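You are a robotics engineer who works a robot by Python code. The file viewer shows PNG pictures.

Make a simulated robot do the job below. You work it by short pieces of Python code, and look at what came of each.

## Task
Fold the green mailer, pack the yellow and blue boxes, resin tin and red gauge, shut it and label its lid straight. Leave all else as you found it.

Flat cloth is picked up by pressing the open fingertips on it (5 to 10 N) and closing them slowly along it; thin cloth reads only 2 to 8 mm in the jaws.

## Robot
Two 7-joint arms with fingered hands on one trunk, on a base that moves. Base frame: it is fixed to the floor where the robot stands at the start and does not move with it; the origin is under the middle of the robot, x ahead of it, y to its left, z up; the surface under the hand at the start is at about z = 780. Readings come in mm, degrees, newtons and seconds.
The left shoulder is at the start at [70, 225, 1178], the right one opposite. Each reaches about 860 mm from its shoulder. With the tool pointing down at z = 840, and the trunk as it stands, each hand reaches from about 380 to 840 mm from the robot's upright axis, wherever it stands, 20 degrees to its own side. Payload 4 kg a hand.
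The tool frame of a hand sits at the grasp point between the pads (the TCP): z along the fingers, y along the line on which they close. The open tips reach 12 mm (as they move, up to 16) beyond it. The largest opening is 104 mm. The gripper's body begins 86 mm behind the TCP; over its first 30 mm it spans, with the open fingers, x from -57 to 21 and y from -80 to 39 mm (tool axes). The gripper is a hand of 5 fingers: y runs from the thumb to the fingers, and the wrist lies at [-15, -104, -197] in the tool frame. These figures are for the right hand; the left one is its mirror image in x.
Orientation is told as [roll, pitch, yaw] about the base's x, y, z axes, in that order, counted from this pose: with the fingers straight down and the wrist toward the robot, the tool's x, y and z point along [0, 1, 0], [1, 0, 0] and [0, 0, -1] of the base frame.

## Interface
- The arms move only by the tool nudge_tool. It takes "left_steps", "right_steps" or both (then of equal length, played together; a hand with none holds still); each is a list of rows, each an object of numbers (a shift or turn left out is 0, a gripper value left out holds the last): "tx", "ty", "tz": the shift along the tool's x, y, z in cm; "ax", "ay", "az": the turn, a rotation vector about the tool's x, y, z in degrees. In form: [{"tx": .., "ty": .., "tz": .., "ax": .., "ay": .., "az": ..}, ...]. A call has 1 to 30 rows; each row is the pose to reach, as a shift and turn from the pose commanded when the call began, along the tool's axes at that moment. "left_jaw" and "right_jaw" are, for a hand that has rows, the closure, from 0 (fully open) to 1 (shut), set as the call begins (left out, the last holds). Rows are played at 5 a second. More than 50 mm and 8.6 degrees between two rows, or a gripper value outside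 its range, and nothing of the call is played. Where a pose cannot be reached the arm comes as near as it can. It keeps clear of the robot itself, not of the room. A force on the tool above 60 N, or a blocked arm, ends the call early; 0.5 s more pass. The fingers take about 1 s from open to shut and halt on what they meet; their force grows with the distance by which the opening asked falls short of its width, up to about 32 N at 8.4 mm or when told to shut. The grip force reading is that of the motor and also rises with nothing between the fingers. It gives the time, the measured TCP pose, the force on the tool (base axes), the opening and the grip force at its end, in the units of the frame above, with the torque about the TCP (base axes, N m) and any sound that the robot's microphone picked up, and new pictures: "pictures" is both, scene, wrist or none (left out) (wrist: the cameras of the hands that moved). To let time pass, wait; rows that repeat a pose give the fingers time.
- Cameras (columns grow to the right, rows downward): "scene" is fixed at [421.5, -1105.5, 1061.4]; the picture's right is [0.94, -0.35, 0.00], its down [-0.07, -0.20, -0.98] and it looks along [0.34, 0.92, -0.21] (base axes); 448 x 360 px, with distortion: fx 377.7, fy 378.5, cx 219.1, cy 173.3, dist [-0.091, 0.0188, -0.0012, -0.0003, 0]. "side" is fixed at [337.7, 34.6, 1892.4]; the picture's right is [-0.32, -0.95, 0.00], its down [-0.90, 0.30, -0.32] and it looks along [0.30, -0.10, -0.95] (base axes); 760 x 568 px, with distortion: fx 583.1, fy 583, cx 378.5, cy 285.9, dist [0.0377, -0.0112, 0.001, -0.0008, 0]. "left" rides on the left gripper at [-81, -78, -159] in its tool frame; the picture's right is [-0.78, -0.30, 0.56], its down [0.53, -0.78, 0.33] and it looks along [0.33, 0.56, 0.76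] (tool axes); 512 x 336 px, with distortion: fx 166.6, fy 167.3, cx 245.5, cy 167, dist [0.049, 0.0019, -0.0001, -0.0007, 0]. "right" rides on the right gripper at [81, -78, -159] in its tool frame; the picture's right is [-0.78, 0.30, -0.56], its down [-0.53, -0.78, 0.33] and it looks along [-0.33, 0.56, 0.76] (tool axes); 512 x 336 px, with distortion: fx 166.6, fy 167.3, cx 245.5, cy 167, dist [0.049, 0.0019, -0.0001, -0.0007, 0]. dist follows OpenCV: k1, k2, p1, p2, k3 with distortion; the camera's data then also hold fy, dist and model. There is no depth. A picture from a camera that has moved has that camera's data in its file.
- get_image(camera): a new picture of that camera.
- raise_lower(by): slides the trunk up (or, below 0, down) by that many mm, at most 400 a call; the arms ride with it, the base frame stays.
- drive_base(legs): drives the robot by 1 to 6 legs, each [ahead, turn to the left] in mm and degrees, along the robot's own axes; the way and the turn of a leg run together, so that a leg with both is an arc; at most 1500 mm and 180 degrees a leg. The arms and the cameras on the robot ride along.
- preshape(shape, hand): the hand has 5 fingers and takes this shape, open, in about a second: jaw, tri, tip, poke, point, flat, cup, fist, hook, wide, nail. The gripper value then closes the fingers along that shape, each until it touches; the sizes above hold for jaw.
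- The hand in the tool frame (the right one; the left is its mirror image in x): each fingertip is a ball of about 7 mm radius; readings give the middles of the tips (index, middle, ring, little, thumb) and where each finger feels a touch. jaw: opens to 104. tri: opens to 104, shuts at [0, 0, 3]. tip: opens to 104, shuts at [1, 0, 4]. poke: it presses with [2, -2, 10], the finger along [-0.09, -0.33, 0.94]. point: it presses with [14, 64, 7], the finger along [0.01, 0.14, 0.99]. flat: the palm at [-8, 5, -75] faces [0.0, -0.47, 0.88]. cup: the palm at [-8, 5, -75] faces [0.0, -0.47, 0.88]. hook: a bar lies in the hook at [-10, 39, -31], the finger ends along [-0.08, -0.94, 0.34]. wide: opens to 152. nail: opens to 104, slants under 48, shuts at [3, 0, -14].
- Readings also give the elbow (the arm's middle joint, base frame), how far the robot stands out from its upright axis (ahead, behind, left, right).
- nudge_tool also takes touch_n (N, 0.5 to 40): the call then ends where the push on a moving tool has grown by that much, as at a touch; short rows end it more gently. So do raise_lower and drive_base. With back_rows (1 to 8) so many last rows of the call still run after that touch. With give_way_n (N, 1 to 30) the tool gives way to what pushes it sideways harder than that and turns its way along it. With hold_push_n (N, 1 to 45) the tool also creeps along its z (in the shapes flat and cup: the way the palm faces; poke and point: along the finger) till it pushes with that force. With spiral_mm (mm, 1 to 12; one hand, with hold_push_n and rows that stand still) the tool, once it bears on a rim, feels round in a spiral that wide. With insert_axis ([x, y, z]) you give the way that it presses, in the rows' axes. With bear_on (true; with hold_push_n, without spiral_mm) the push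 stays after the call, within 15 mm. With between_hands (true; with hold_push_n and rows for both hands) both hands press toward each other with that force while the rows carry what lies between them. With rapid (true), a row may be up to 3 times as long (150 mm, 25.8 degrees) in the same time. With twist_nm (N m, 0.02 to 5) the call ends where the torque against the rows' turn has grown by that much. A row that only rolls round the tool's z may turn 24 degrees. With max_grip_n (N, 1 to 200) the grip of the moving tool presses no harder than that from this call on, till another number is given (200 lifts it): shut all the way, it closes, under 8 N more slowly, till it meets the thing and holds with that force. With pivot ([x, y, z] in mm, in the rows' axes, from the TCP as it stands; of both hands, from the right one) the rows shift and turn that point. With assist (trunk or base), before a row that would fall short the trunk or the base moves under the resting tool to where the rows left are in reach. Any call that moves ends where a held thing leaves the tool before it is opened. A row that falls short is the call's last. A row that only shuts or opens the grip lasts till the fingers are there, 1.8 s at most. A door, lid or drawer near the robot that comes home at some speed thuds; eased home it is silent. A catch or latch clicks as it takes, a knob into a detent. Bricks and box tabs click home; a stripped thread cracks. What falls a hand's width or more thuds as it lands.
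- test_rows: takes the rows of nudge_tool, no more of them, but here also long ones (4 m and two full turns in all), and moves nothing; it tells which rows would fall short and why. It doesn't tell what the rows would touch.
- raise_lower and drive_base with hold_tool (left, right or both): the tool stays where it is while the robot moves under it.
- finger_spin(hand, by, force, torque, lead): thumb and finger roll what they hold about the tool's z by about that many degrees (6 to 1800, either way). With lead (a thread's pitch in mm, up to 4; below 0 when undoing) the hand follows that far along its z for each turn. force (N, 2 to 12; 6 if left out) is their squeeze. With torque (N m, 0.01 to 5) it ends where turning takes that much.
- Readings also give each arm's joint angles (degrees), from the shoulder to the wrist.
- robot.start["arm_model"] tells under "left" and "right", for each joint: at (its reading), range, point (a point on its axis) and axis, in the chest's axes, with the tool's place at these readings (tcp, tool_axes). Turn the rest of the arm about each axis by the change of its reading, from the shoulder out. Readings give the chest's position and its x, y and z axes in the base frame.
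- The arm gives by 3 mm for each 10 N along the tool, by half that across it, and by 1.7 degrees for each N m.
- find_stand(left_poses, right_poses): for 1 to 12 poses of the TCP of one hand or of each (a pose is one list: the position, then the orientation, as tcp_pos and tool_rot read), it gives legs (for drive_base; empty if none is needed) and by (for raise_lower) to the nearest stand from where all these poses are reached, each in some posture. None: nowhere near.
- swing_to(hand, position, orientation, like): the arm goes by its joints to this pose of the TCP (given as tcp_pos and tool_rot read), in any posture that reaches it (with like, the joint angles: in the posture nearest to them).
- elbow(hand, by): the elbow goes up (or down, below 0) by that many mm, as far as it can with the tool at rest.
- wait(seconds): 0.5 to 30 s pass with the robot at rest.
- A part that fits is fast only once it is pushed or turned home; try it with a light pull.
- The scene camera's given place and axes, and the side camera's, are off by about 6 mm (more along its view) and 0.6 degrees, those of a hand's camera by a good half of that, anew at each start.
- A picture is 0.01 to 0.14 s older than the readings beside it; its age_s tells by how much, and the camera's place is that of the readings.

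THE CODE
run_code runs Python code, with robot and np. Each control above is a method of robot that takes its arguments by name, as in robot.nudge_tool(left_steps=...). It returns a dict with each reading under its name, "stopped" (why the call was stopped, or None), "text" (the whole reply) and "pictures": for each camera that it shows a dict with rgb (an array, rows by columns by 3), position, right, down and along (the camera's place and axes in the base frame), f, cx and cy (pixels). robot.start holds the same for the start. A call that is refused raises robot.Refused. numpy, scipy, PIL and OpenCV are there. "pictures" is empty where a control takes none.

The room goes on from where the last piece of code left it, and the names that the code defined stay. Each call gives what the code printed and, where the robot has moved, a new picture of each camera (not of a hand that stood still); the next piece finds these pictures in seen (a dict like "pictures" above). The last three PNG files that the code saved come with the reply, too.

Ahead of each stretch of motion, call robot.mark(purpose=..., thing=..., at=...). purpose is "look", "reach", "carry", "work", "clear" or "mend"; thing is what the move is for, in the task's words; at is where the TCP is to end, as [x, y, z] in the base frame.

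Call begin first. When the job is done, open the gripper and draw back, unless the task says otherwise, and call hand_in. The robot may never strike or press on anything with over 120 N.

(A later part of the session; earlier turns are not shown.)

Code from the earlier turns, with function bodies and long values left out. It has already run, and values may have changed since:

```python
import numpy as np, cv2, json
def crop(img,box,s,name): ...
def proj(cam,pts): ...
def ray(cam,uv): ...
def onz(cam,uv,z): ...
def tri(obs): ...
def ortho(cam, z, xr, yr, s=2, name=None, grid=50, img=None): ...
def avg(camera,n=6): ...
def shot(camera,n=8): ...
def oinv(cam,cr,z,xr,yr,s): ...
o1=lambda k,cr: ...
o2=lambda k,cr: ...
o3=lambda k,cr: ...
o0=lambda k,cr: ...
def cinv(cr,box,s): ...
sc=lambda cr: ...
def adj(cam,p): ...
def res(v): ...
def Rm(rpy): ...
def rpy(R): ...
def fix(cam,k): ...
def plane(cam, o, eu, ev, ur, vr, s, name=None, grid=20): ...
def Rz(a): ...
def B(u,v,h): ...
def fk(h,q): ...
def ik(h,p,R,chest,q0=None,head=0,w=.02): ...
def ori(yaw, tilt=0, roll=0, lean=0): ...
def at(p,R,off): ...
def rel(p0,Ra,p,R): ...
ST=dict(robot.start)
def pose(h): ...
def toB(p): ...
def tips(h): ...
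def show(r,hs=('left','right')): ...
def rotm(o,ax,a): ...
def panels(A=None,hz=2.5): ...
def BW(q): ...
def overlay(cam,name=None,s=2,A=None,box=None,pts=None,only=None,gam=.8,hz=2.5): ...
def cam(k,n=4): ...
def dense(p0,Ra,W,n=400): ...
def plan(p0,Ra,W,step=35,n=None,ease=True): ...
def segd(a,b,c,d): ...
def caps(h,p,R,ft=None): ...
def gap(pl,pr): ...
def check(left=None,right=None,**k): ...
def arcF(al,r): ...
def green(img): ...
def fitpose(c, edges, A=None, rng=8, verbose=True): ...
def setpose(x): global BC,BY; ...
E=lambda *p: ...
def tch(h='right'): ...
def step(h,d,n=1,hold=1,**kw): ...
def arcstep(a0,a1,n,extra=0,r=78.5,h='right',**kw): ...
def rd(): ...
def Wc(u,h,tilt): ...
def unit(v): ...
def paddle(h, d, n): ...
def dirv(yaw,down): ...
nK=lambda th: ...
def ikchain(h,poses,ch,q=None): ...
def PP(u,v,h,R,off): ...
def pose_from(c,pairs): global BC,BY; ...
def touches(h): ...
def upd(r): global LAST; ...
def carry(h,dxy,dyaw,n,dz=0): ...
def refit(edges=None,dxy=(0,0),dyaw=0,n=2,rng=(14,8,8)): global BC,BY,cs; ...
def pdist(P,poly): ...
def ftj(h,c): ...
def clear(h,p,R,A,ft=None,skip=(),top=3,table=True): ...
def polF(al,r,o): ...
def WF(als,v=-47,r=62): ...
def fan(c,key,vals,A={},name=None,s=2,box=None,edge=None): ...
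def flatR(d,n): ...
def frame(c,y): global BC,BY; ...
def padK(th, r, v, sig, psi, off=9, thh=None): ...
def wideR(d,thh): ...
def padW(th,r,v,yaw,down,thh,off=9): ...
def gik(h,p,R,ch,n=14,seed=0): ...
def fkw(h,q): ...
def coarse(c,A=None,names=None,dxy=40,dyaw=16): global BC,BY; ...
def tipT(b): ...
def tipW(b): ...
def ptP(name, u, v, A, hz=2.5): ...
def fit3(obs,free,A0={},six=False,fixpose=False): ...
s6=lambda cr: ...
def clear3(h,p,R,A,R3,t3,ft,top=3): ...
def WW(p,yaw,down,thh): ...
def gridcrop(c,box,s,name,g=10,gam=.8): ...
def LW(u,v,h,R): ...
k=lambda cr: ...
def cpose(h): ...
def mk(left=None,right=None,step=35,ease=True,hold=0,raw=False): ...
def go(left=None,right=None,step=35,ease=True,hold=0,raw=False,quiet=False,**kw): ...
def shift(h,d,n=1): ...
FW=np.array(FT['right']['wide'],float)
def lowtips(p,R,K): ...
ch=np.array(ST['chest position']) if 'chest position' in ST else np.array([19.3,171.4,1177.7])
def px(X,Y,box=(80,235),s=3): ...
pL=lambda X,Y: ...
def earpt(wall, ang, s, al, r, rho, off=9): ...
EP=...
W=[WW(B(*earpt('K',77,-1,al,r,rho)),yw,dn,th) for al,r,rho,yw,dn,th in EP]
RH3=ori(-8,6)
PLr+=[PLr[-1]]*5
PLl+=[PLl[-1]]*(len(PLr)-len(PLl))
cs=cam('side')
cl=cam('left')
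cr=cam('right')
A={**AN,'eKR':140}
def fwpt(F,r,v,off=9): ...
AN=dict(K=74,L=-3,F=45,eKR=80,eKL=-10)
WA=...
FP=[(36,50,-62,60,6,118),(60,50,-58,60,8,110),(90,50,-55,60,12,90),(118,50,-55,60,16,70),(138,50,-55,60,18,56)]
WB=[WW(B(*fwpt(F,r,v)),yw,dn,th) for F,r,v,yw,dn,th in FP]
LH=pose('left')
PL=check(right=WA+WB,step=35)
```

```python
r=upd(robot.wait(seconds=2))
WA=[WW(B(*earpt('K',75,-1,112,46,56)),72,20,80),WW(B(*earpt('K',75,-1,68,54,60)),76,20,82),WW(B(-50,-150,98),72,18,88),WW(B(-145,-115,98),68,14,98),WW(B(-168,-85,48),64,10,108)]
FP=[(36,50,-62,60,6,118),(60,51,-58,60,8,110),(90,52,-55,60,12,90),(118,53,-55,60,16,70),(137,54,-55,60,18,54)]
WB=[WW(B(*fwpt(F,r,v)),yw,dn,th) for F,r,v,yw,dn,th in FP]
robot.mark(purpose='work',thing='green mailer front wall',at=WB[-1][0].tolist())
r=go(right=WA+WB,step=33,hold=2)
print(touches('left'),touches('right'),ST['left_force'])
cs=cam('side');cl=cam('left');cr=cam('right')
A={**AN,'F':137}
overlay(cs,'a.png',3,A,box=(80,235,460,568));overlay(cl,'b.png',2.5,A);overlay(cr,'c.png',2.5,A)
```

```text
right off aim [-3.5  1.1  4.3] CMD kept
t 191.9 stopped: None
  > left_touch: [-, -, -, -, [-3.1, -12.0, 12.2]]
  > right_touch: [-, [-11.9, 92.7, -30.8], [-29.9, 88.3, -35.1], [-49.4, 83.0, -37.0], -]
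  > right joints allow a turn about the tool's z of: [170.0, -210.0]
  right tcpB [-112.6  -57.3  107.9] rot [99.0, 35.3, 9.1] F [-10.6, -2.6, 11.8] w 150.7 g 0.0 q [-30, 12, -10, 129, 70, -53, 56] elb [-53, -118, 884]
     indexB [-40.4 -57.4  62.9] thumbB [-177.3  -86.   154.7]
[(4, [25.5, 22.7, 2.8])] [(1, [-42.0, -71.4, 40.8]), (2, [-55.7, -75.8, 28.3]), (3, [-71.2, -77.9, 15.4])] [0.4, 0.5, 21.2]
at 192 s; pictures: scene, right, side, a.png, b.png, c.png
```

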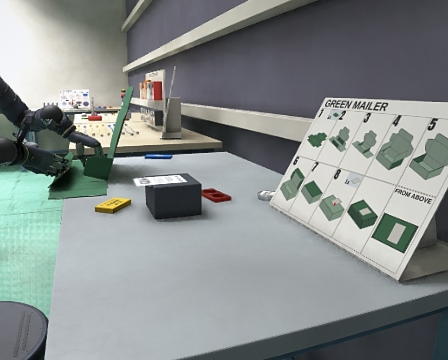

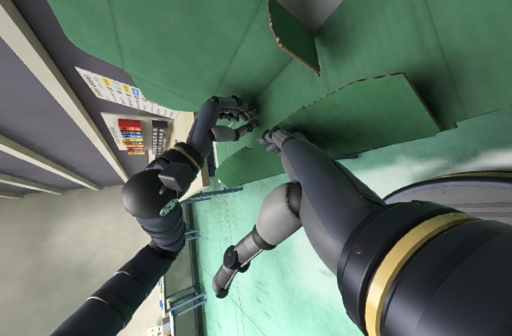

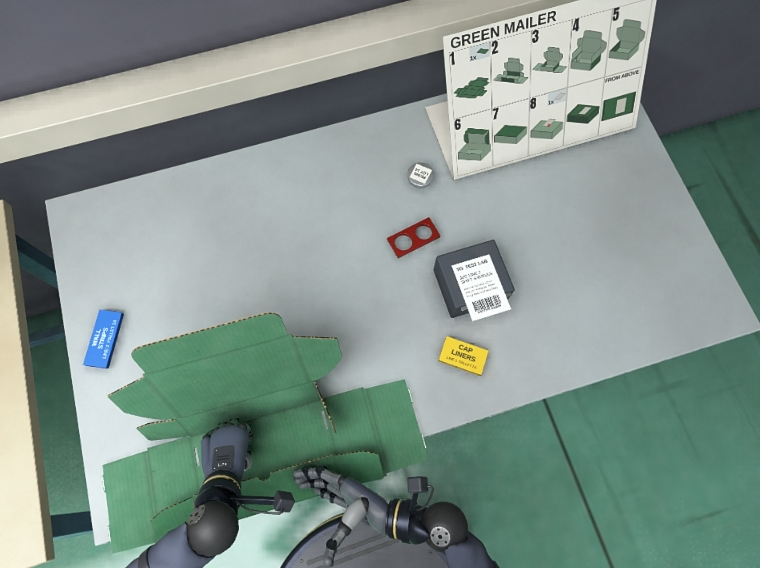

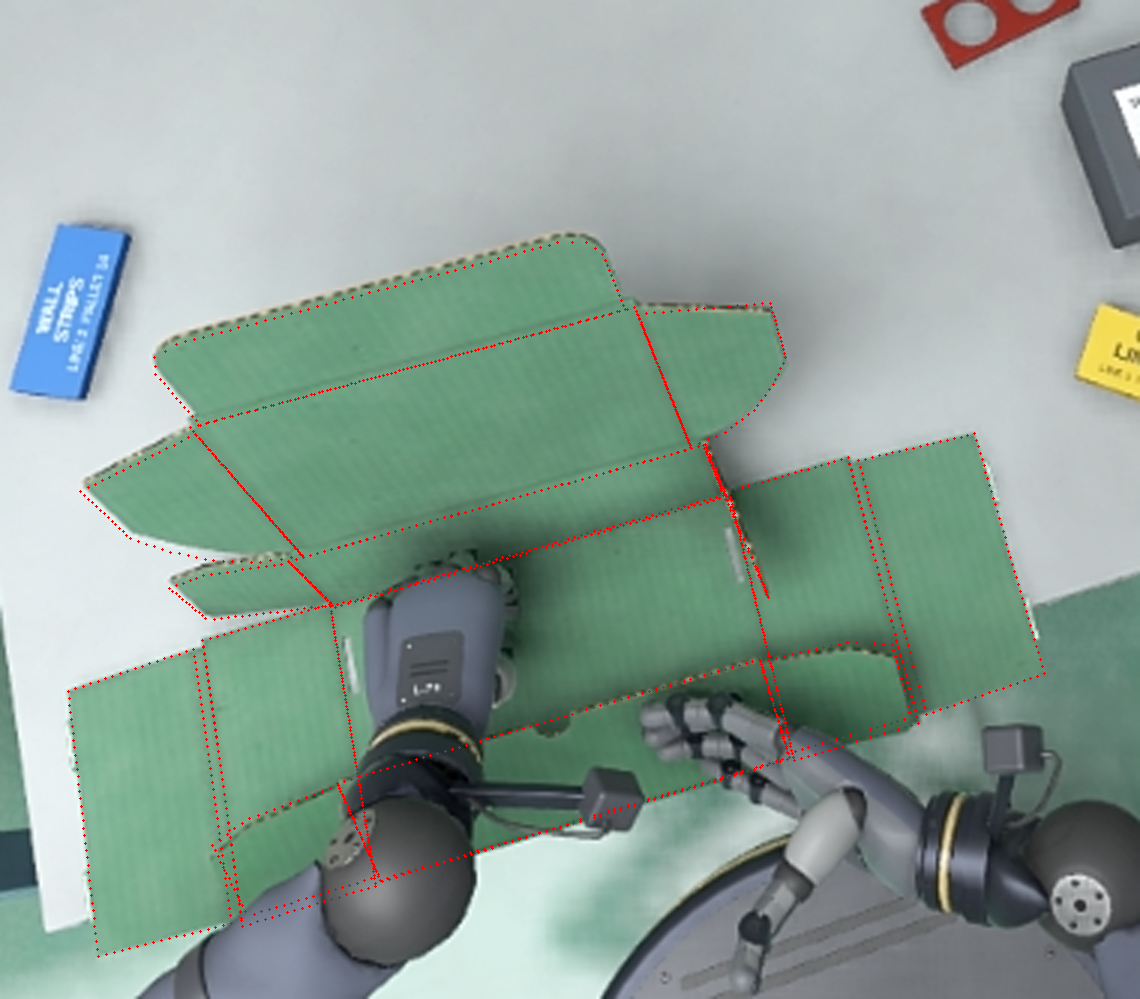

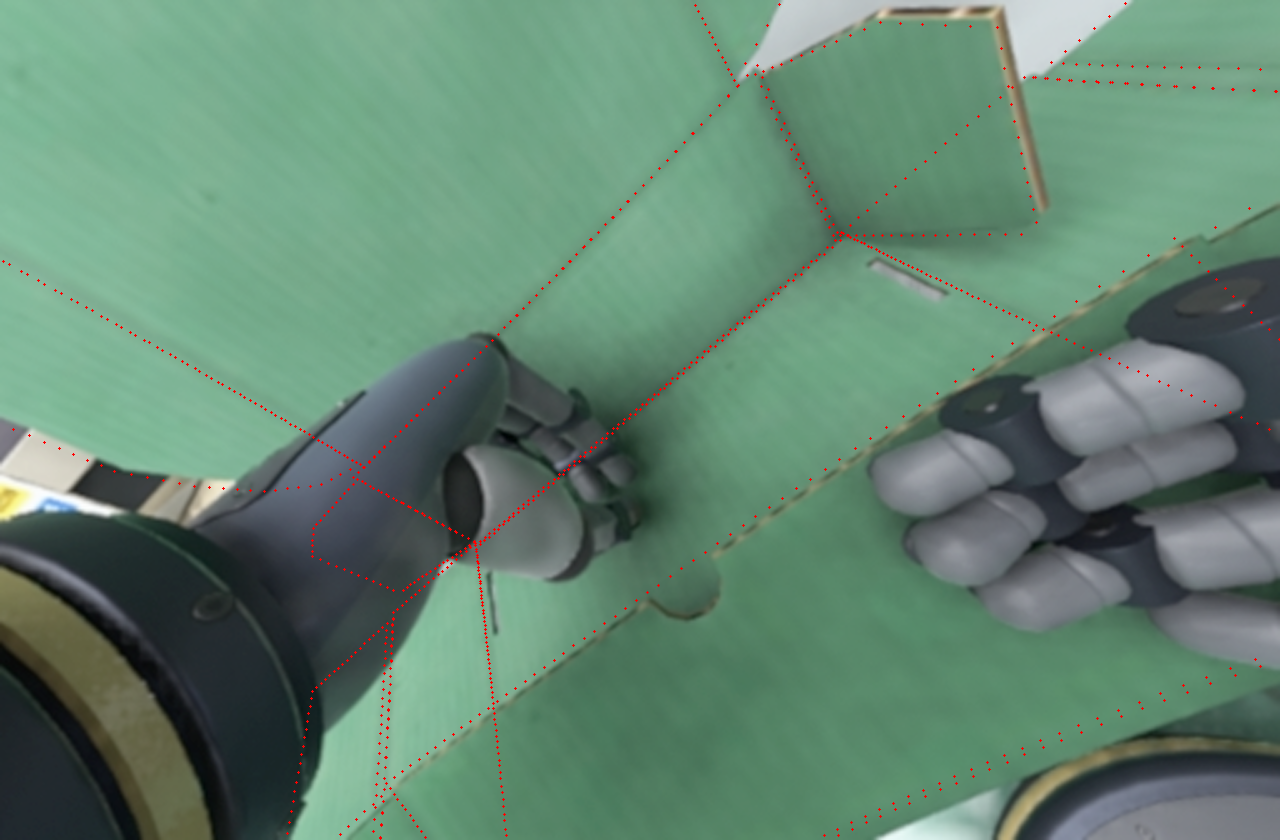

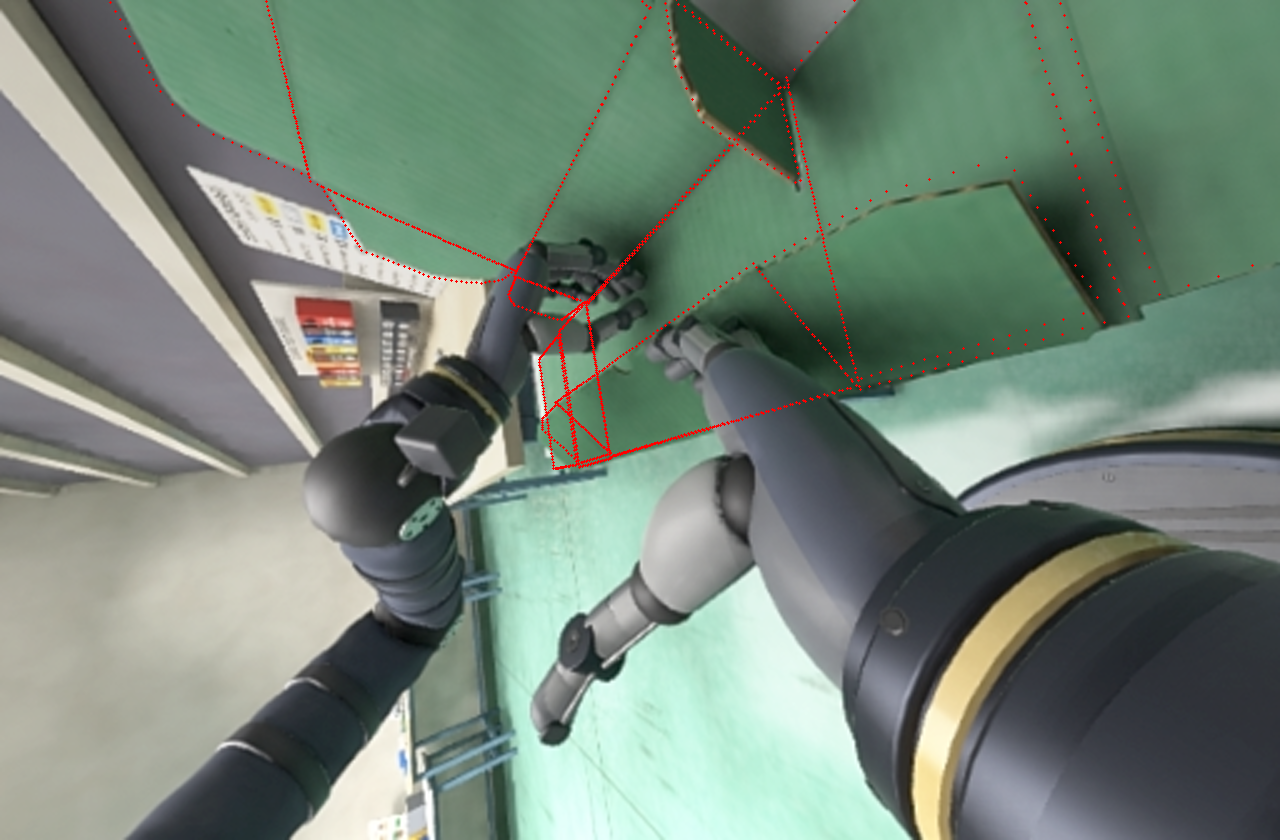

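```python
AN=dict(K=73,L=-3,F=82,eKR=80,eKL=-10)
WA=[WW(B(*fwpt(F,r,v,off)),yw,dn,th) for F,r,v,off,yw,dn,th in [(115,53,-58,10,60,16,70),(88,51,-85,12,60,16,86),(76,47,-140,18,60,18,94)]]
EP=[(-14,44,55,62,18,96),(15,44,56,66,18,96),(50,44,56,78,18,96),(90,43,56,88,18,96),(120,43,56,94,18,96),(146,43,56,98,18,96)]
WE=[WW(B(*earpt('F',82,-1,al,r,rho)),yw,dn,th) for al,r,rho,yw,dn,th in EP]
LH=pose('left')
for w in WA: print(toB(w[0]+w[1]@FW[1]).round(0),clear('right',*w,AN,ft=FW,top=3),gap(LH,w))
for x,w in zip(EP,WE): print(x[0],toB(w[0]+w[1]@FW[1]).round(0),clear('right',*w,{**AN,'eFR':max(0,x[0])},ft=FW,top=6),gap(LH,w))
PL=check(right=WA+WE,step=26)
r=upd(robot.wait(seconds=6));print(ST['right_force'],ST['left_force'])
robot.mark(purpose='reach',thing='green mailer right front ear',at=WE[0][0].tolist())
r=go(right=WA+WE[:1],step=26)
cs=cam('side');cl=cam('left');cr=cam('right')
overlay(cs,'a.png',3,AN,box=(80,235,460,568));overlay(cl,'b.png',2.5,AN);overlay(cr,'c.png',2.5,AN)
```

```text
[-68. -58.  54.] [(-10.5, 'f1a', 'F'), (-9.0, 'f3b', 'F'), (-8.4, 'f2b', 'F')] (66.0, 'cam', 'f0a')
[-95. -85.  52.] [(-4.9, 'f0b', 'F'), (-2.7, 'f1b', 'F'), (3.2, 'f2b', 'F')] (78.1, 'cam', 'f0b')
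[-110. -140.   42.] [(13.5, 'f1b', 'eFR'), (13.7, 'f0b', 'eFR'), (15.9, 'f0b', 'F')] (115.6, 'cam', 'f0b')
-14 [-109. -175.   42.] [(12.7, 'f1b', 'eFR'), (13.4, 'f0b', 'eFR'), (16.0, 'f2b', 'eFR'), (17.0, 'f3b', 'eFR'), (23.4, 'f3b', 'sR'), (25.7, 'f3b', 'aR')] (139.4, 'cam', 'f0b')
15 [ -81. -180.   46.] [(-1.2, 'f0b', 'eFR'), (-0.3, 'f1b', 'eFR'), (4.8, 'f2b', 'eFR'), (13.0, 'f3b', 'bR'), (13.3, 'f3b', 'eFR'), (13.5, 'f3b', 'aR')] (137.8, 'cam', 'f0b')
50 [ -50. -166.   50.] [(-3.7, 'f0b', 'eFR'), (-0.3, 'f1b', 'eFR'), (7.3, 'f2b', 'eFR'), (16.3, 'f3b', 'sR'), (16.7, 'f3b', 'aR'), (18.3, 'f3b', 'bR')] (127.1, 'cam', 'f0b')
90 [ -32. -132.   52.] [(-4.7, 'f0b', 'eFR'), (-0.3, 'f1b', 'eFR'), (7.4, 'f2b', 'eFR'), (17.3, 'f3b', 'sR'), (19.9, 'f3b', 'table'), (25.8, 'f3a', 'sR')] (107.8, 'cam', 'f0b')
120 [ -35. -103.   51.] [(-4.0, 'f0b', 'eFR'), (-0.3, 'f1b', 'eFR'), (5.5, 'f2b', 'eFR'), (16.5, 'f3b', 'sR'), (17.7, 'f3b', 'base'), (19.1, 'f3b', 'table')] (91.9, 'cam', 'f0b')
146 [-49. -82.  49.] [(-2.7, 'f0b', 'eFR'), (-0.3, 'f1b', 'eFR'), (2.7, 'f2b', 'eFR'), (14.4, 'f3b', 'base'), (16.9, 'f3b', 'table'), (17.6, 'f3b', 'sR')] (81.6, 'cam', 'f0b')
rows 17 hand gap (64.9, 'thumb0', 'f0b')
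every row is in reach
right fingertips at the last pose, as now bent (base frame): [[382.0, 148.0, 846.0], [381.0, 144.0, 831.0], [387.0, 137.0, 816.0], [400.0, 115.0, 805.0], [276.0, 22.0, 872.0]]
[-9.2, -1.1, 14.0] [2.8, 1.6, 20.9]
right off aim [ 0.5 -1.4  1. ] 
t 200.6 stopped: None
  > left_touch: [-, -, -, -, [-2.9, -13.5, 11.7]]
  > right joints allow a turn about the tool's z of: [150.0, -190.0]
  right tcpB [-192.3 -187.8   51.7] rot [66.7, 2.5, 16.0] F [0.1, 0.5, 0.0] w 151.0 g 0.1 q [-48, 32, 6, 129, 99, -50, -10] elb [-102, -232, 975]
     indexB [-109.3 -170.6   59.6] thumbB [-266.7 -227.4   61.6]
at 201 s; pictures: scene, right, side, a.png, b.png, c.png
```

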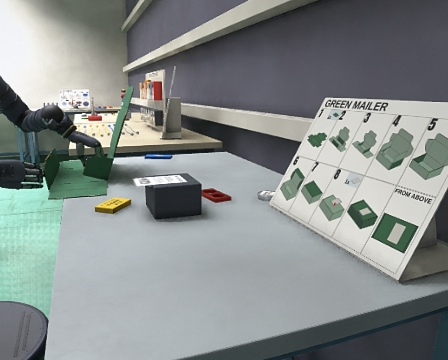

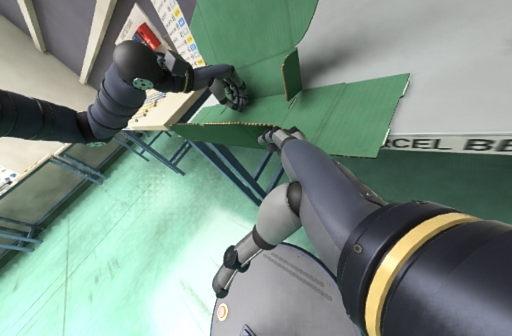

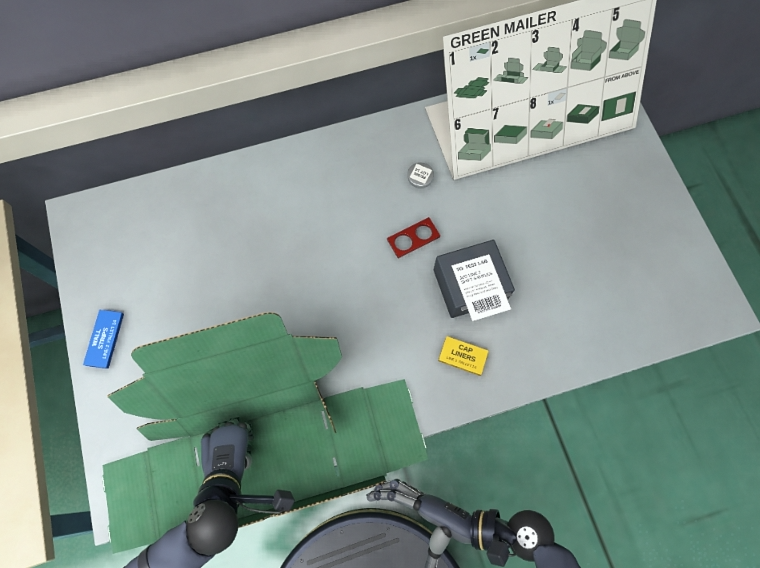

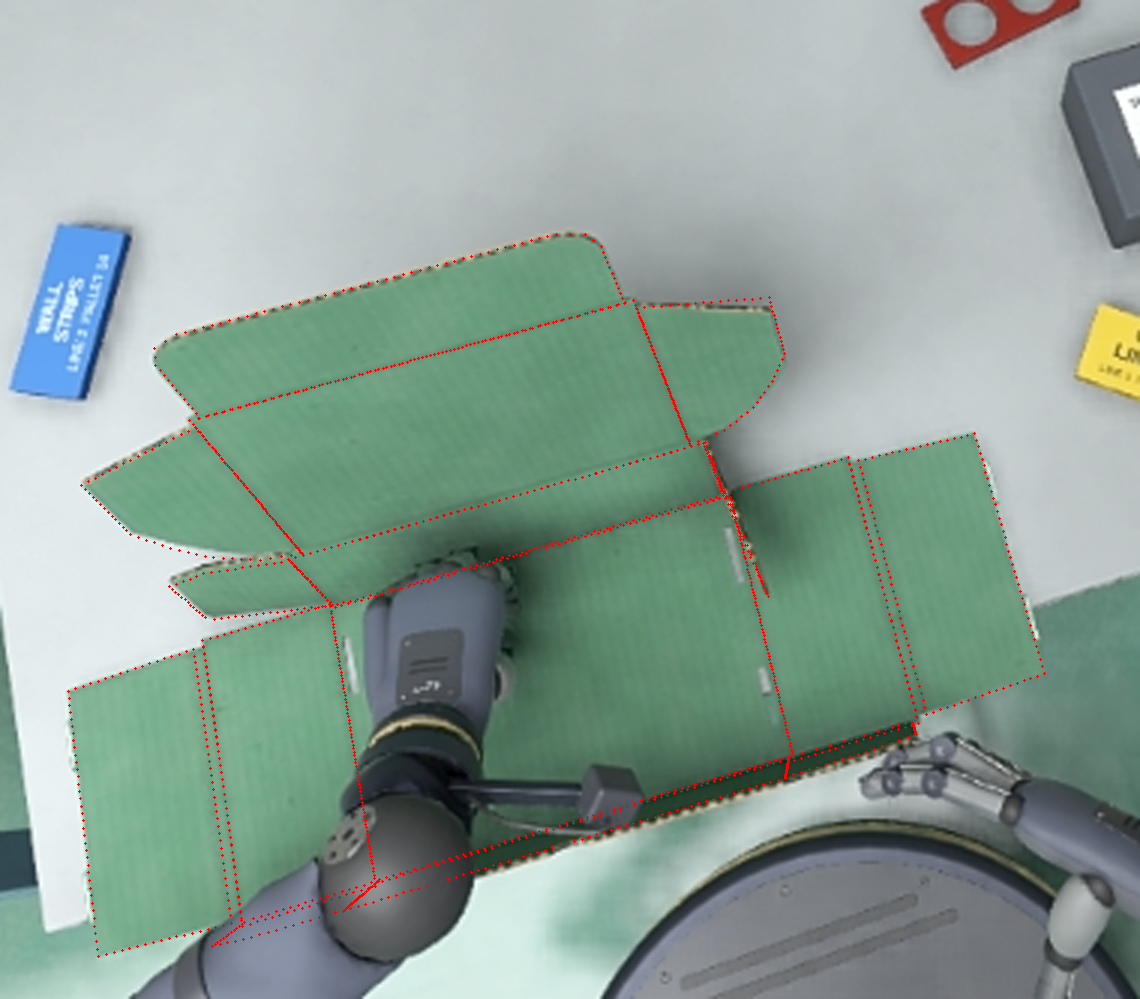

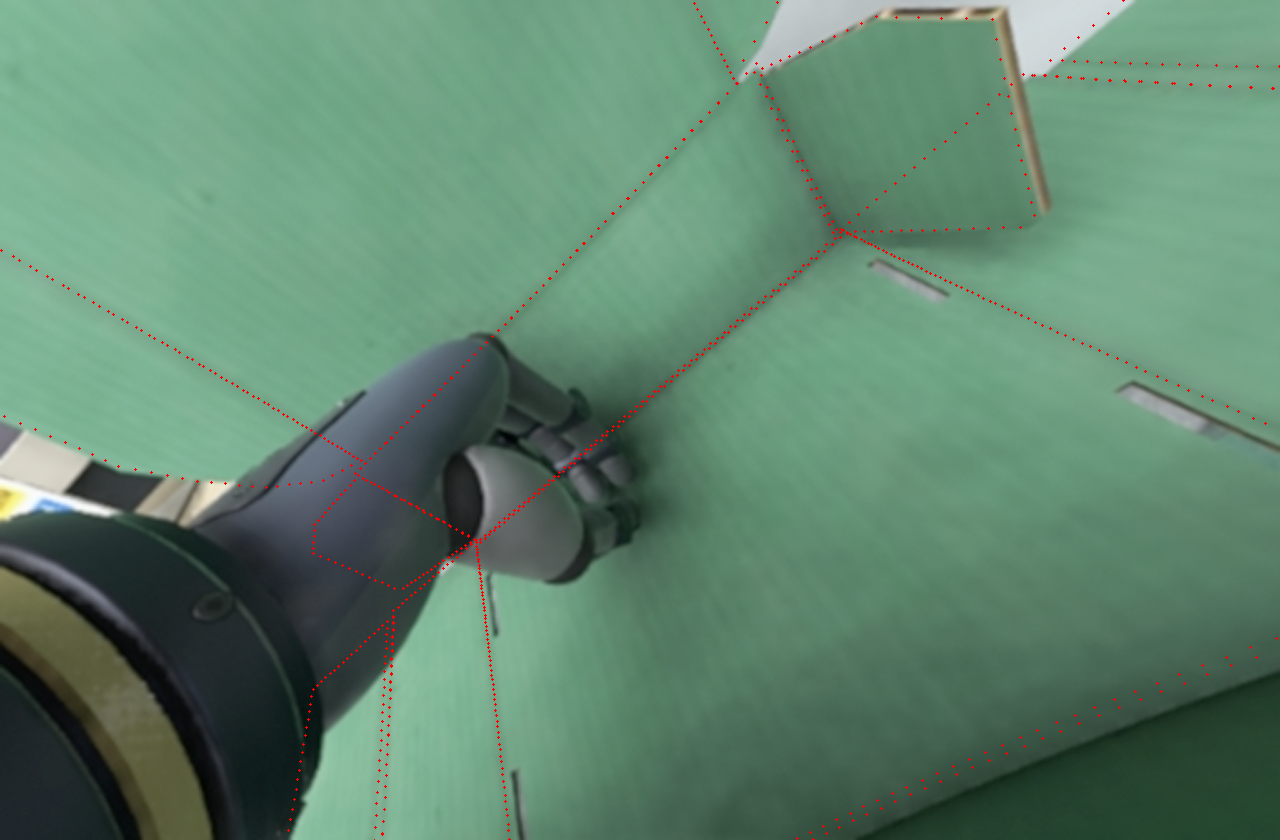

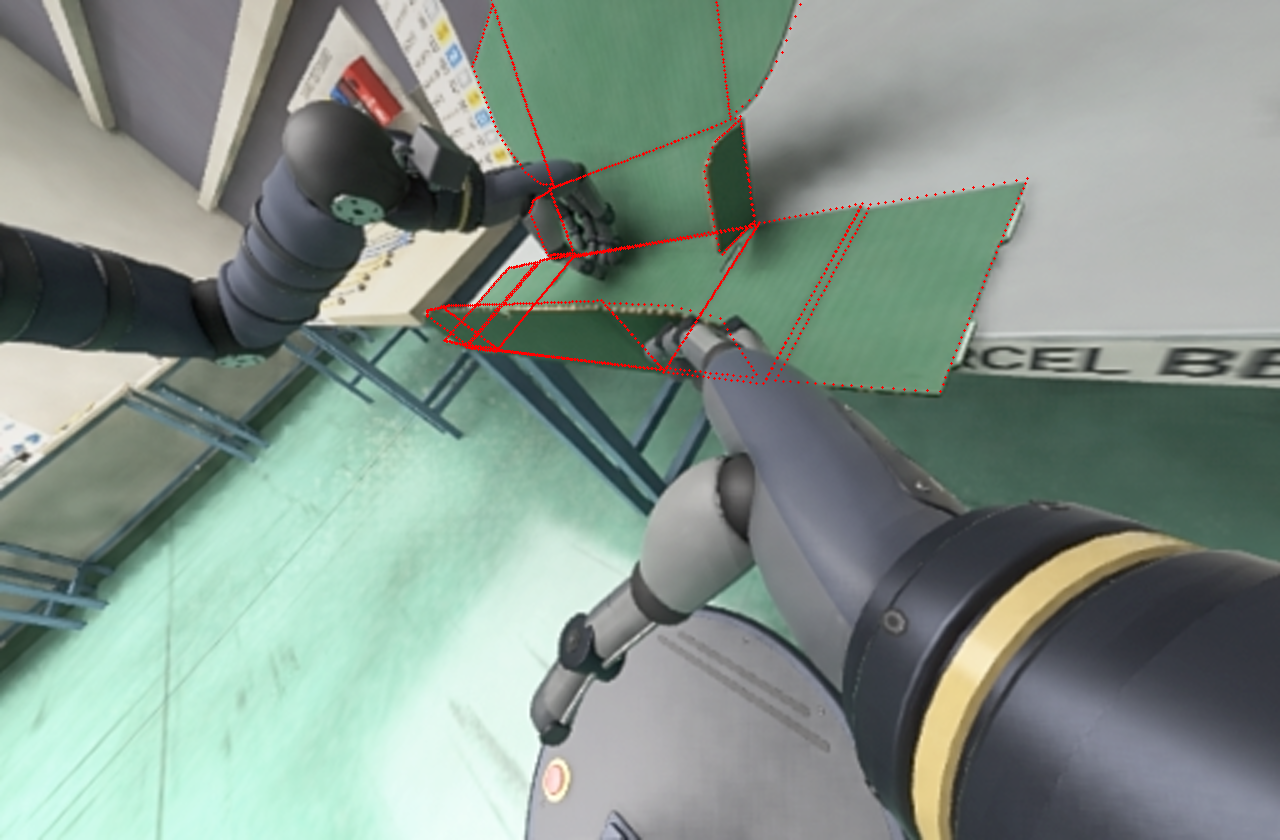

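```python
robot.mark(purpose='work',thing='green mailer right front ear',at=WE[-1][0].tolist())
r=go(right=WE[1:],step=24,hold=14)
print(touches('right'))
cs=cam('side');cr=cam('right')
A={**AN,'F':78,'eFR':142}
overlay(cs,'a.png',3,A,box=(80,235,460,568));overlay(cr,'c.png',2.5,A)
```

```text
right off aim [0.2 2.3 0.3] 
t 205.4 stopped: None
  > left_touch: [-, -, -, -, [-3.1, -13.5, 12.5]]
  > right_touch: [-, [-6.7, 86.2, -7.1], -, -, -]
  > right joints allow a turn about the tool's z of: [200.0, -110.0]
  right tcpB [-110.  -134.1   72.4] rot [74.5, 10.2, 49.0] F [-0.7, -0.3, -0.2] w 152.1 g 0.0 q [3, 35, -23, 106, 104, -78, 7] elb [124, -239, 906]
     indexB [-48.7 -76.8  67.6] thumbB [-149.2 -206.9   91.5]
[(1, [-51.5, -73.2, 52.6])]
at 205 s; pictures: scene, right, side, a.png, c.png
```

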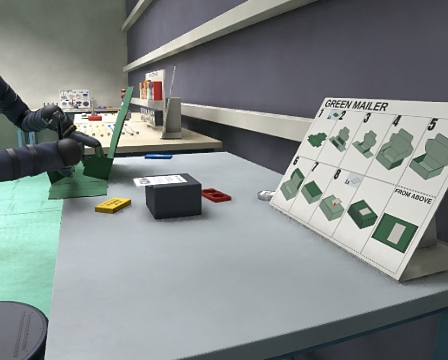

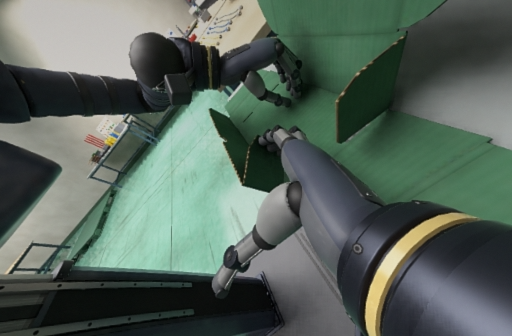

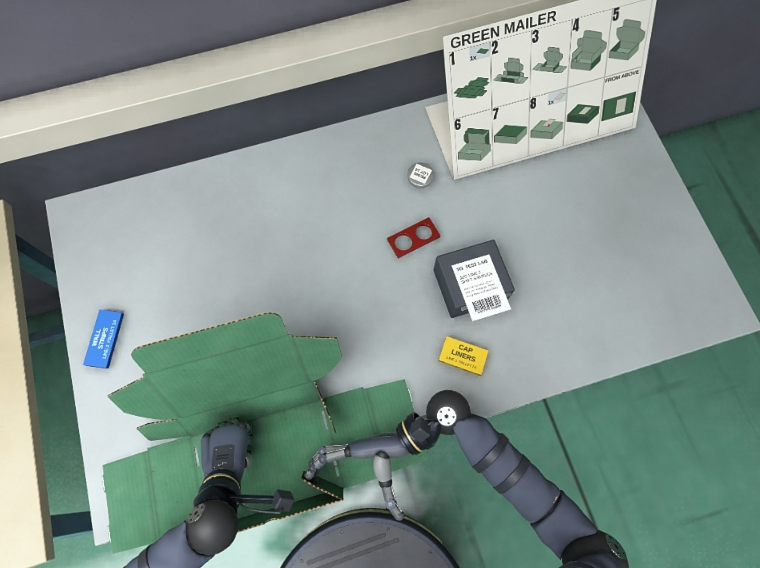

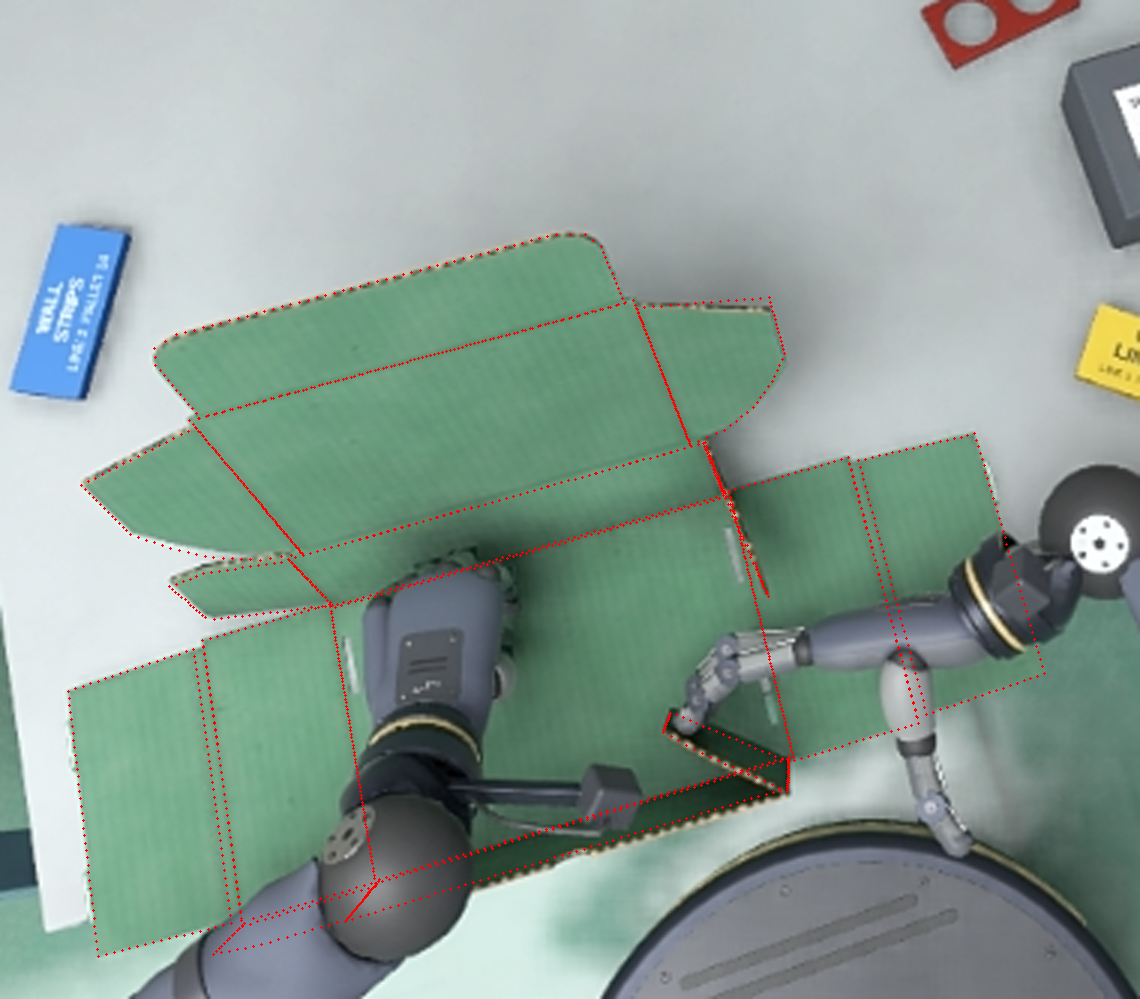

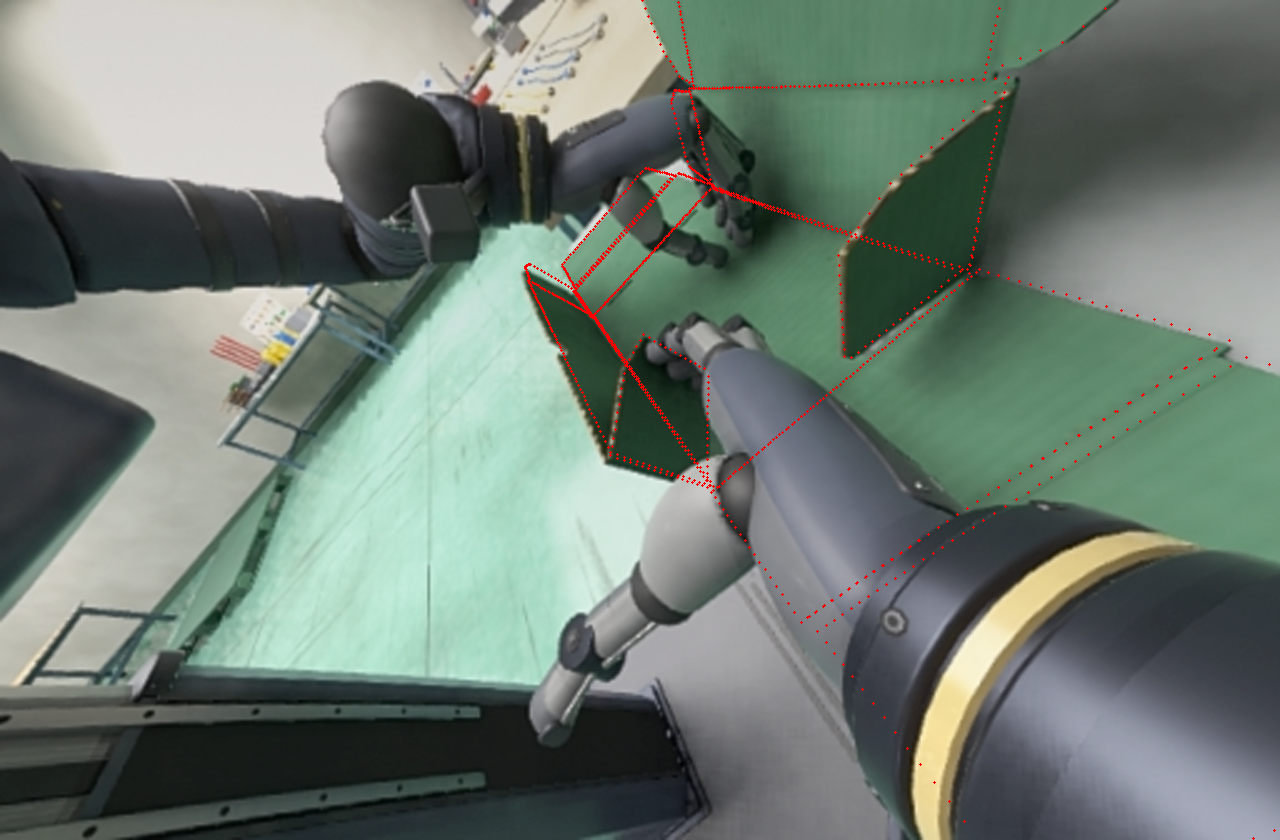

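```python
def caps(h,p,R,ft=None):
    m=np.array([1 if h=='right' else -1,1,1.]);ft=np.array(ST[h+'_fingertips'] if ft is None else ft)*m
    c={'wrist':((-15,-104,-197),(-15,-104,-197),40),'cuff':((-15,-90,-178),(-15,-62,-141),36),'palm1':((-38,-35,-113),(-44,24,-82),15),'palm2':((2,-40,-115),(8,24,-82),16),
       'cam':((84,-84,-167),(84,-84,-167),25),'arm':((-15,-80,-165),(84,-84,-167),10),'thumb0':((8,-20,-90),(6,-36,-52),15),'thumb':((6,-38,-50),ft[4],9)}
    for i,x in enumerate((13,-8,-28,-47)):
        mcp=np.array([x,28,-80.]);tp=ft[i];dv=tp-mcp;l=np.linalg.norm(dv);L1,L2=((51,46),(54,48),(51,46),(44,38))[i]
        a=min((L1*L1-L2*L2+l*l)/(2*l),L1);nrm=np.array([0,dv[2],-dv[1]])/max(1e-6,np.hypot(dv[1],dv[2]));k=mcp+dv/l*a+nrm*np.sqrt(max(0,L1*L1-a*a))
        c['f%da'%i]=(mcp,k,10);c['f%db'%i]=(k,tp,8)
    return {k:(p+R@(np.array(a)*m),p+R@(np.array(b)*m),r) for k,(a,b,r) in c.items()}
F60=ftj('right',1-60/104.);print(F60)
def sidept(s,phi,beta,r,u,off=9):
    # point beside the outer face of the side panel: r along it from the side crease (beta=0) or from the spine (beta>0)
    a=np.radians(phi);e=np.array([0,s*np.cos(a),np.sin(a)])
    if beta is None: return np.array([u,s*126,1.25])+r*e+off*np.array([0,s*np.sin(a),-np.cos(a)])
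    b1=np.radians(phi+beta/2);b=np.radians(phi+beta)
    return np.array([u,s*126,1.25])+77.5*e+6*np.array([0,s*np.cos(b1),np.sin(b1)])+r*np.array([0,s*np.cos(b),np.sin(b)])+off*np.array([0,s*np.sin(b),-np.cos(b)])
IX=F60[0]
def SP(q,yaw,tilt,roll): R=ori(yaw,tilt,roll);return (at(B(*q),R,IX),R)
AN=dict(K=73,L=-3,F=79,eKR=82,eFR=80,eKL=-10)
W0=[WW(B(*earpt('F',80,-1,108,44,56)),92,18,96),WW(B(*earpt('F',80,-1,66,48,60)),80,16,96)]
W1=[SP((-80,-225,72),100,80,88),SP((-112,-250,40),82,86,88),SP((-104,-254,-14),72,90,88),SP((-62,-254,-17),70,90,88)]
SPL=[(8,None,130,-62,70,90,88),(28,None,134,-60,72,85,80),(50,None,138,-44,78,77,56),(72,None,140,-28,85,69,26),(90,None,140,-20,90,63,4),(91,25,56,-18,90,57,0),(91,50,55,-18,90,48,0),(91,72,54,-18,90,38,0),(90,92,52,-18,90,27,0),(90,118,60,-18,90,8,0)]
W2=[SP(sidept(-1,ph,be,r,u),yw,ti,ro) for ph,be,r,u,yw,ti,ro in SPL]
LH=pose('left')
for w in W0: print(toB(w[0]+w[1]@FW[0]).round(0),clear('right',*w,AN,ft=FW,top=3),gap(LH,w))
for w in W1: print(toB(w[0]+w[1]@IX).round(0),clear('right',*w,AN,ft=F60,top=4),gap(LH,w))
for x,w in zip(SPL,W2):
    be=x[1] or 0
    print(x[:2],'tcp',toB(w[0]).round(0),'ix',toB(w[0]+w[1]@IX).round(0),'th',toB(w[0]+w[1]@F60[4]).round(0),clear('right',*w,{**AN,'sR':x[0],'aR':be/2,'bR':be/2,'eKR':90,'eFR':90},ft=F60,top=6),gap(LH,w))
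ikchain('right',list(enumerate(W0+W1+W2)),ch)
check(right=W0+W1,step=40);
```

```text
[[  6.          37.           3.42307692]
 [-11.          37.           4.        ]
 [-27.57692308  38.           0.        ]
 [-42.57692308  37.11538462 -16.03846154]
 [  0.         -38.           2.42307692]]
[ -36. -111.   71.] [(-7.8, 'f2b', 'eFR'), (-5.7, 'f1b', 'eFR'), (-0.7, 'f0b', 'eFR')] (95.6, 'cam', 'f0b')
[ -42. -152.   74.] [(9.6, 'f0b', 'eFR'), (13.8, 'f1b', 'eFR'), (21.5, 'f2b', 'eFR')] (118.1, 'cam', 'f0b')
[ -80. -225.   72.] [(17.0, 'f3b', 'bR'), (19.3, 'f3a', 'bR'), (24.0, 'f3a', 'table'), (26.0, 'f3b', 'table')] (185.2, 'cam', 'f0b')
[-112. -250.   40.] [(13.8, 'f2a', 'bR'), (14.9, 'f2b', 'bR'), (20.6, 'f3a', 'bR'), (20.8, 'f3b', 'bR')] (231.7, 'cam', 'f0b')
[-104. -254.  -14.] [(17.9, 'f0a', 'bR'), (17.9, 'f0b', 'bR'), (26.8, 'f1a', 'bR'), (27.5, 'f1b', 'bR')] (271.6, 'cam', 'f0b')
[ -62. -254.  -17.] [(6.3, 'f0b', 'bR'), (7.9, 'f1a', 'table'), (9.2, 'f0a', 'bR'), (9.4, 'f2a', 'table')] (258.0, 'cam', 'thumb')
(8, None) tcp [ -98. -247.    3.] ix [ -62. -256.   10.] th [-133. -231.    2.] [(-0.3, 'f0b', 'bR'), (8.0, 'f1a', 'table'), (9.0, 'f0a', 'bR'), (9.5, 'f2a', 'table'), (10.0, 'f1b', 'table'), (11.5, 'f2b', 'table')] (241.4, 'cam', 'thumb')
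(28, None) tcp [ -95. -242.   44.] ix [ -60. -249.   56.] th [-130. -229.   37.] [(-0.3, 'f0b', 'bR'), (10.7, 'f3a', 'table'), (12.7, 'f3b', 'table'), (15.3, 'f1b', 'bR'), (17.0, 'f0a', 'bR'), (22.5, 'f2b', 'table')] (221.8, 'cam', 'thumb')
(50, None) tcp [ -73. -225.   77.] ix [ -44. -222.  101.] th [-104. -221.   56.] [(-0.3, 'f0b', 'bR'), (12.1, 'f1b', 'bR'), (21.6, 'f0a', 'bR'), (26.5, 'f2b', 'bR'), (28.8, 'f1a', 'bR'), (35.2, 'thumb', 'bR')] (179.9, 'cam', 'f0b')
(72, None) tcp [ -40. -193.   99.] ix [ -28. -178.  132.] th [ -58. -201.   67.] [(-0.3, 'f0b', 'bR'), (5.2, 'f1b', 'bR'), (13.6, 'f2b', 'bR'), (25.6, 'f0a', 'bR'), (27.0, 'f1a', 'bR'), (31.7, 'f3b', 'bR')] (121.3, 'cam', 'f0b')
(90, None) tcp [ -17. -155.  110.] ix [ -20. -135.  141.] th [ -19. -170.   75.] [(-0.3, 'f0b', 'bR'), (-0.3, 'f1b', 'bR'), (3.4, 'f2b', 'bR'), (18.5, 'f3b', 'bR'), (29.0, 'f1a', 'bR'), (29.5, 'f0a', 'bR')] (74.1, 'cam', 'f0b')
(91, 25) tcp [ -12. -130.  110.] ix [ -18. -107.  139.] th [ -12. -148.   76.] [(-0.9, 'f1b', 'bR'), (-0.3, 'f0b', 'bR'), (3.0, 'f2b', 'bR'), (13.5, 'thumb', 'sR'), (13.6, 'thumb', 'aR'), (15.3, 'thumb', 'eFR')] (47.8, 'cam', 'f0b')
(91, 50) tcp [ -12. -112.  101.] ix [-18. -85. 126.] th [ -12. -136.   71.] [(-0.9, 'f1b', 'bR'), (-0.3, 'f0b', 'bR'), (0.8, 'thumb', 'sR'), (2.9, 'thumb', 'eFR'), (3.2, 'f2b', 'bR'), (3.5, 'thumb', 'aR')] (30.5, 'cam', 'f0b')
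(91, 72) tcp [ -12. -103.   88.] ix [-18. -72. 108.] th [ -12. -132.   63.] [(-3.5, 'thumb', 'sR'), (-1.6, 'thumb', 'eFR'), (-0.8, 'f1b', 'bR'), (-0.3, 'f0b', 'bR'), (3.3, 'f2b', 'bR'), (5.5, 'thumb', 'aR')] (27.6, 'cam', 'f0b')
(90, 92) tcp [ -12. -104.   76.] ix [-18. -69.  90.] th [ -12. -137.   57.] [(-0.8, 'f1b', 'bR'), (-0.3, 'f0b', 'bR'), (0.4, 'thumb', 'sR'), (3.0, 'thumb', 'eFR'), (3.2, 'f2b', 'bR'), (9.3, 'thumb', 'aR')] (24.7, 'cam', 'f0a')
(90, 118) tcp [ -12. -101.   60.] ix [-18. -64.  62.] th [ -12. -138.   52.] [(-0.8, 'f1b', 'bR'), (-0.3, 'f0b', 'bR'), (1.8, 'thumb', 'sR'), (3.1, 'f2b', 'bR'), (4.3, 'thumb', 'eFR'), (5.4, 'thumb', 'aR')] (20.0, 'thumb0', 'f1b')
0 [ -1.  38. -17. 107. 106. -75.   5.] 0.0 elbow [ 102. -254.  916.] wrist [ 391. -140.  912.]
1 [-17.  39.  -5. 113. 107. -68.  -0.] 0.0 elbow [  33. -262.  927.] wrist [ 331. -177.  907.]
2 [-36.  24.  14. 114. 115. -61. -14.] 0.0 elbow [ -73. -195.  926.] wrist [ 230. -214.  861.]
3 [-46.   8.  19. 110. 121. -60. -28.] 0.0 elbow [-134. -107.  938.] wrist [ 135. -191.  808.]
4 [-41.  -1.  20.  97. 125. -62. -39.] 0.0 elbow [-115.  -56.  918.] wrist [ 117. -161.  740.]
5 [-36.  -1.  19.  96. 124. -57. -37.] 0.0 elbow [-91. -57. 900.] wrist [ 154. -156.  737.]
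6 [-39.  -0.  19. 102. 123. -55. -33.] 0.0 elbow [-103.  -60.  909.] wrist [ 154. -158.  764.]
7 [-40.   1.  19. 112. 119. -53. -33.] 0.0 elbow [-112.  -69.  915.] wrist [ 164. -163.  809.]
8 [-32.   5.  19. 112. 118. -62. -48.] 0.0 elbow [-70. -92. 890.] wrist [ 223. -177.  832.]
9 [-16.  11.  14. 106. 117. -76. -66.] 0.0 elbow [  19. -122.  863.] wrist [ 324. -180.  856.]
10 [ -1.  13.   5.  99. 113. -86. -78.] 0.0 elbow [ 100. -132.  858.] wrist [ 408. -153.  885.]
11 [  1.  13.   1. 102. 107. -85. -77.] 0.0 elbow [ 115. -132.  859.] wrist [ 422. -128.  909.]
12 [  3.  15.  -3. 106.  98. -82. -72.] 0.0 elbow [ 123. -137.  861.] wrist [ 423. -104.  935.]
13 [  5.  16.  -8. 109.  88. -81. -65.] 0.0 elbow [ 134. -144.  864.] wrist [424. -83. 959.]
14 [  8.  18. -12. 112.  78. -83. -57.] 0.0 elbow [ 151. -152.  870.] wrist [425. -62. 985.]
15 [ 15.  18. -23. 115.  61. -90. -45.] 0.0 elbow [ 190. -147.  878.] wrist [ 428.   -7. 1021.]
rows 13 hand gap (88.1, 'cam', 'f0b')
every row is in reach
right fingertips at the last pose, as now bent (base frame): [[394.0, -62.0, 763.0], [396.0, -62.0, 746.0], [396.0, -65.0, 730.0], [383.0, -82.0, 711.0], [241.0, 2.0, 753.0]]
at 205 s; pictures: scene, side
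```

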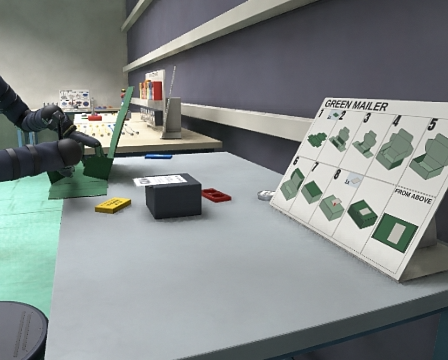

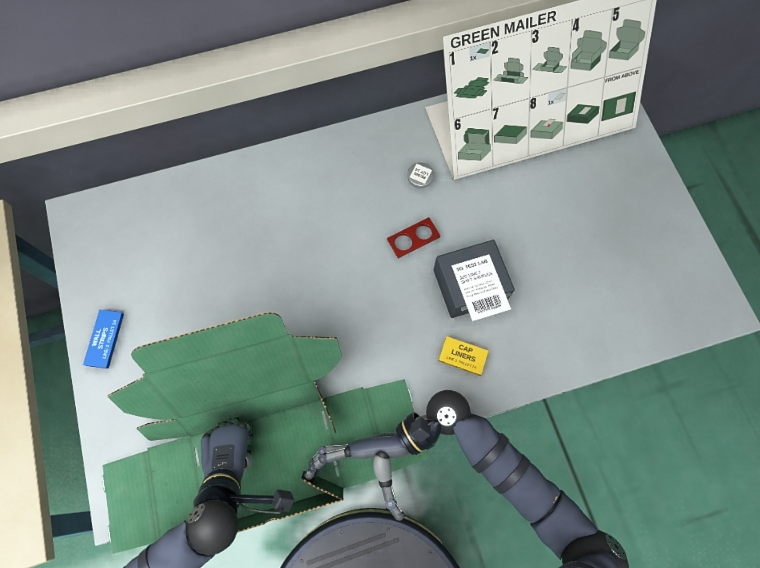

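```python
LH=pose('left');print(toB(LH[0]+LH[1]@np.array([-84,-84,-167])))
for s in (90,100):
  for be in (0,20,40,60,80,100,120):
    print(s,be,clear('left',*LH,{**AN,'sR':s,'aR':be/2,'bR':be/2},skip=('base','K','L'),table=False,top=2))
def gap2(L,R,fl=None,fr=None):
    CL=caps('left',*L,fl);CR=caps('right',*R,fr);t=np.linspace(0,1,8)[:,None];best=(1e9,)
    for k,(a,b,r) in CL.items():
        P=a+t*(b-a)
        for j,(c,d,s) in CR.items():
            Q=c+t*(d-c);g=np.linalg.norm(P[:,None]-Q[None],axis=2).min()-r-s
            if g<best[0]: best=(round(float(g),1),k,j)
    return best
print([gap2(LH,w,None,F60) for w in W2[4:]])
for ph in (60,75,90,95): print(ph,min(pdist(np.array([q for a,b in zip(P,np.roll(P,-1,0)) for q in a+np.linspace(0,1,20)[:,None]*(b-a)]),panels({**AN,'wR':7},1.25)['wR']).min() for P in [panels({**AN,'sR':ph},1.25)['bR']]))
```

```text
[-76.67332749 -43.9058649  172.62879205]
90 0 [(48.9, 'f3a', 'wL'), (52.8, 'f3a', 'eKL')]
90 20 [(31.5, 'cam', 'bR'), (46.5, 'arm', 'bR')]
90 40 [(17.5, 'cam', 'bR'), (32.5, 'arm', 'bR')]
90 60 [(26.5, 'cam', 'bR'), (41.5, 'arm', 'bR')]
90 80 [(44.9, 'palm2', 'bR'), (45.2, 'f0a', 'bR')]
90 100 [(45.0, 'f0a', 'bR'), (48.9, 'f3a', 'wL')]
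90 120 [(48.9, 'f3a', 'wL'), (52.8, 'f3a', 'eKL')]
100 0 [(30.2, 'cam', 'bR'), (45.2, 'arm', 'bR')]
100 20 [(11.3, 'cam', 'bR'), (26.3, 'arm', 'bR')]
100 40 [(15.8, 'cam', 'bR'), (30.8, 'arm', 'bR')]
100 60 [(35.2, 'palm2', 'bR'), (36.0, 'f0a', 'bR')]
100 80 [(30.1, 'f0a', 'bR'), (33.1, 'palm2', 'bR')]
100 100 [(34.5, 'f0a', 'bR'), (36.7, 'f0b', 'bR')]
100 120 [(48.9, 'f3a', 'wL'), (50.6, 'f0a', 'bR')]
[(78.8, 'cam', 'f0b'), (59.4, 'cam', 'f0b'), (45.8, 'cam', 'f0a'), (35.1, 'cam', 'f0a'), (36.6, 'cam', 'f0a'), (36.4, 'cam', 'palm2')]
60 36.92174458842808
75 26.997276583275408
90 25.477619384850442
95 25.930546405928443
at 205 s; pictures: none, as the robot has not moved
```

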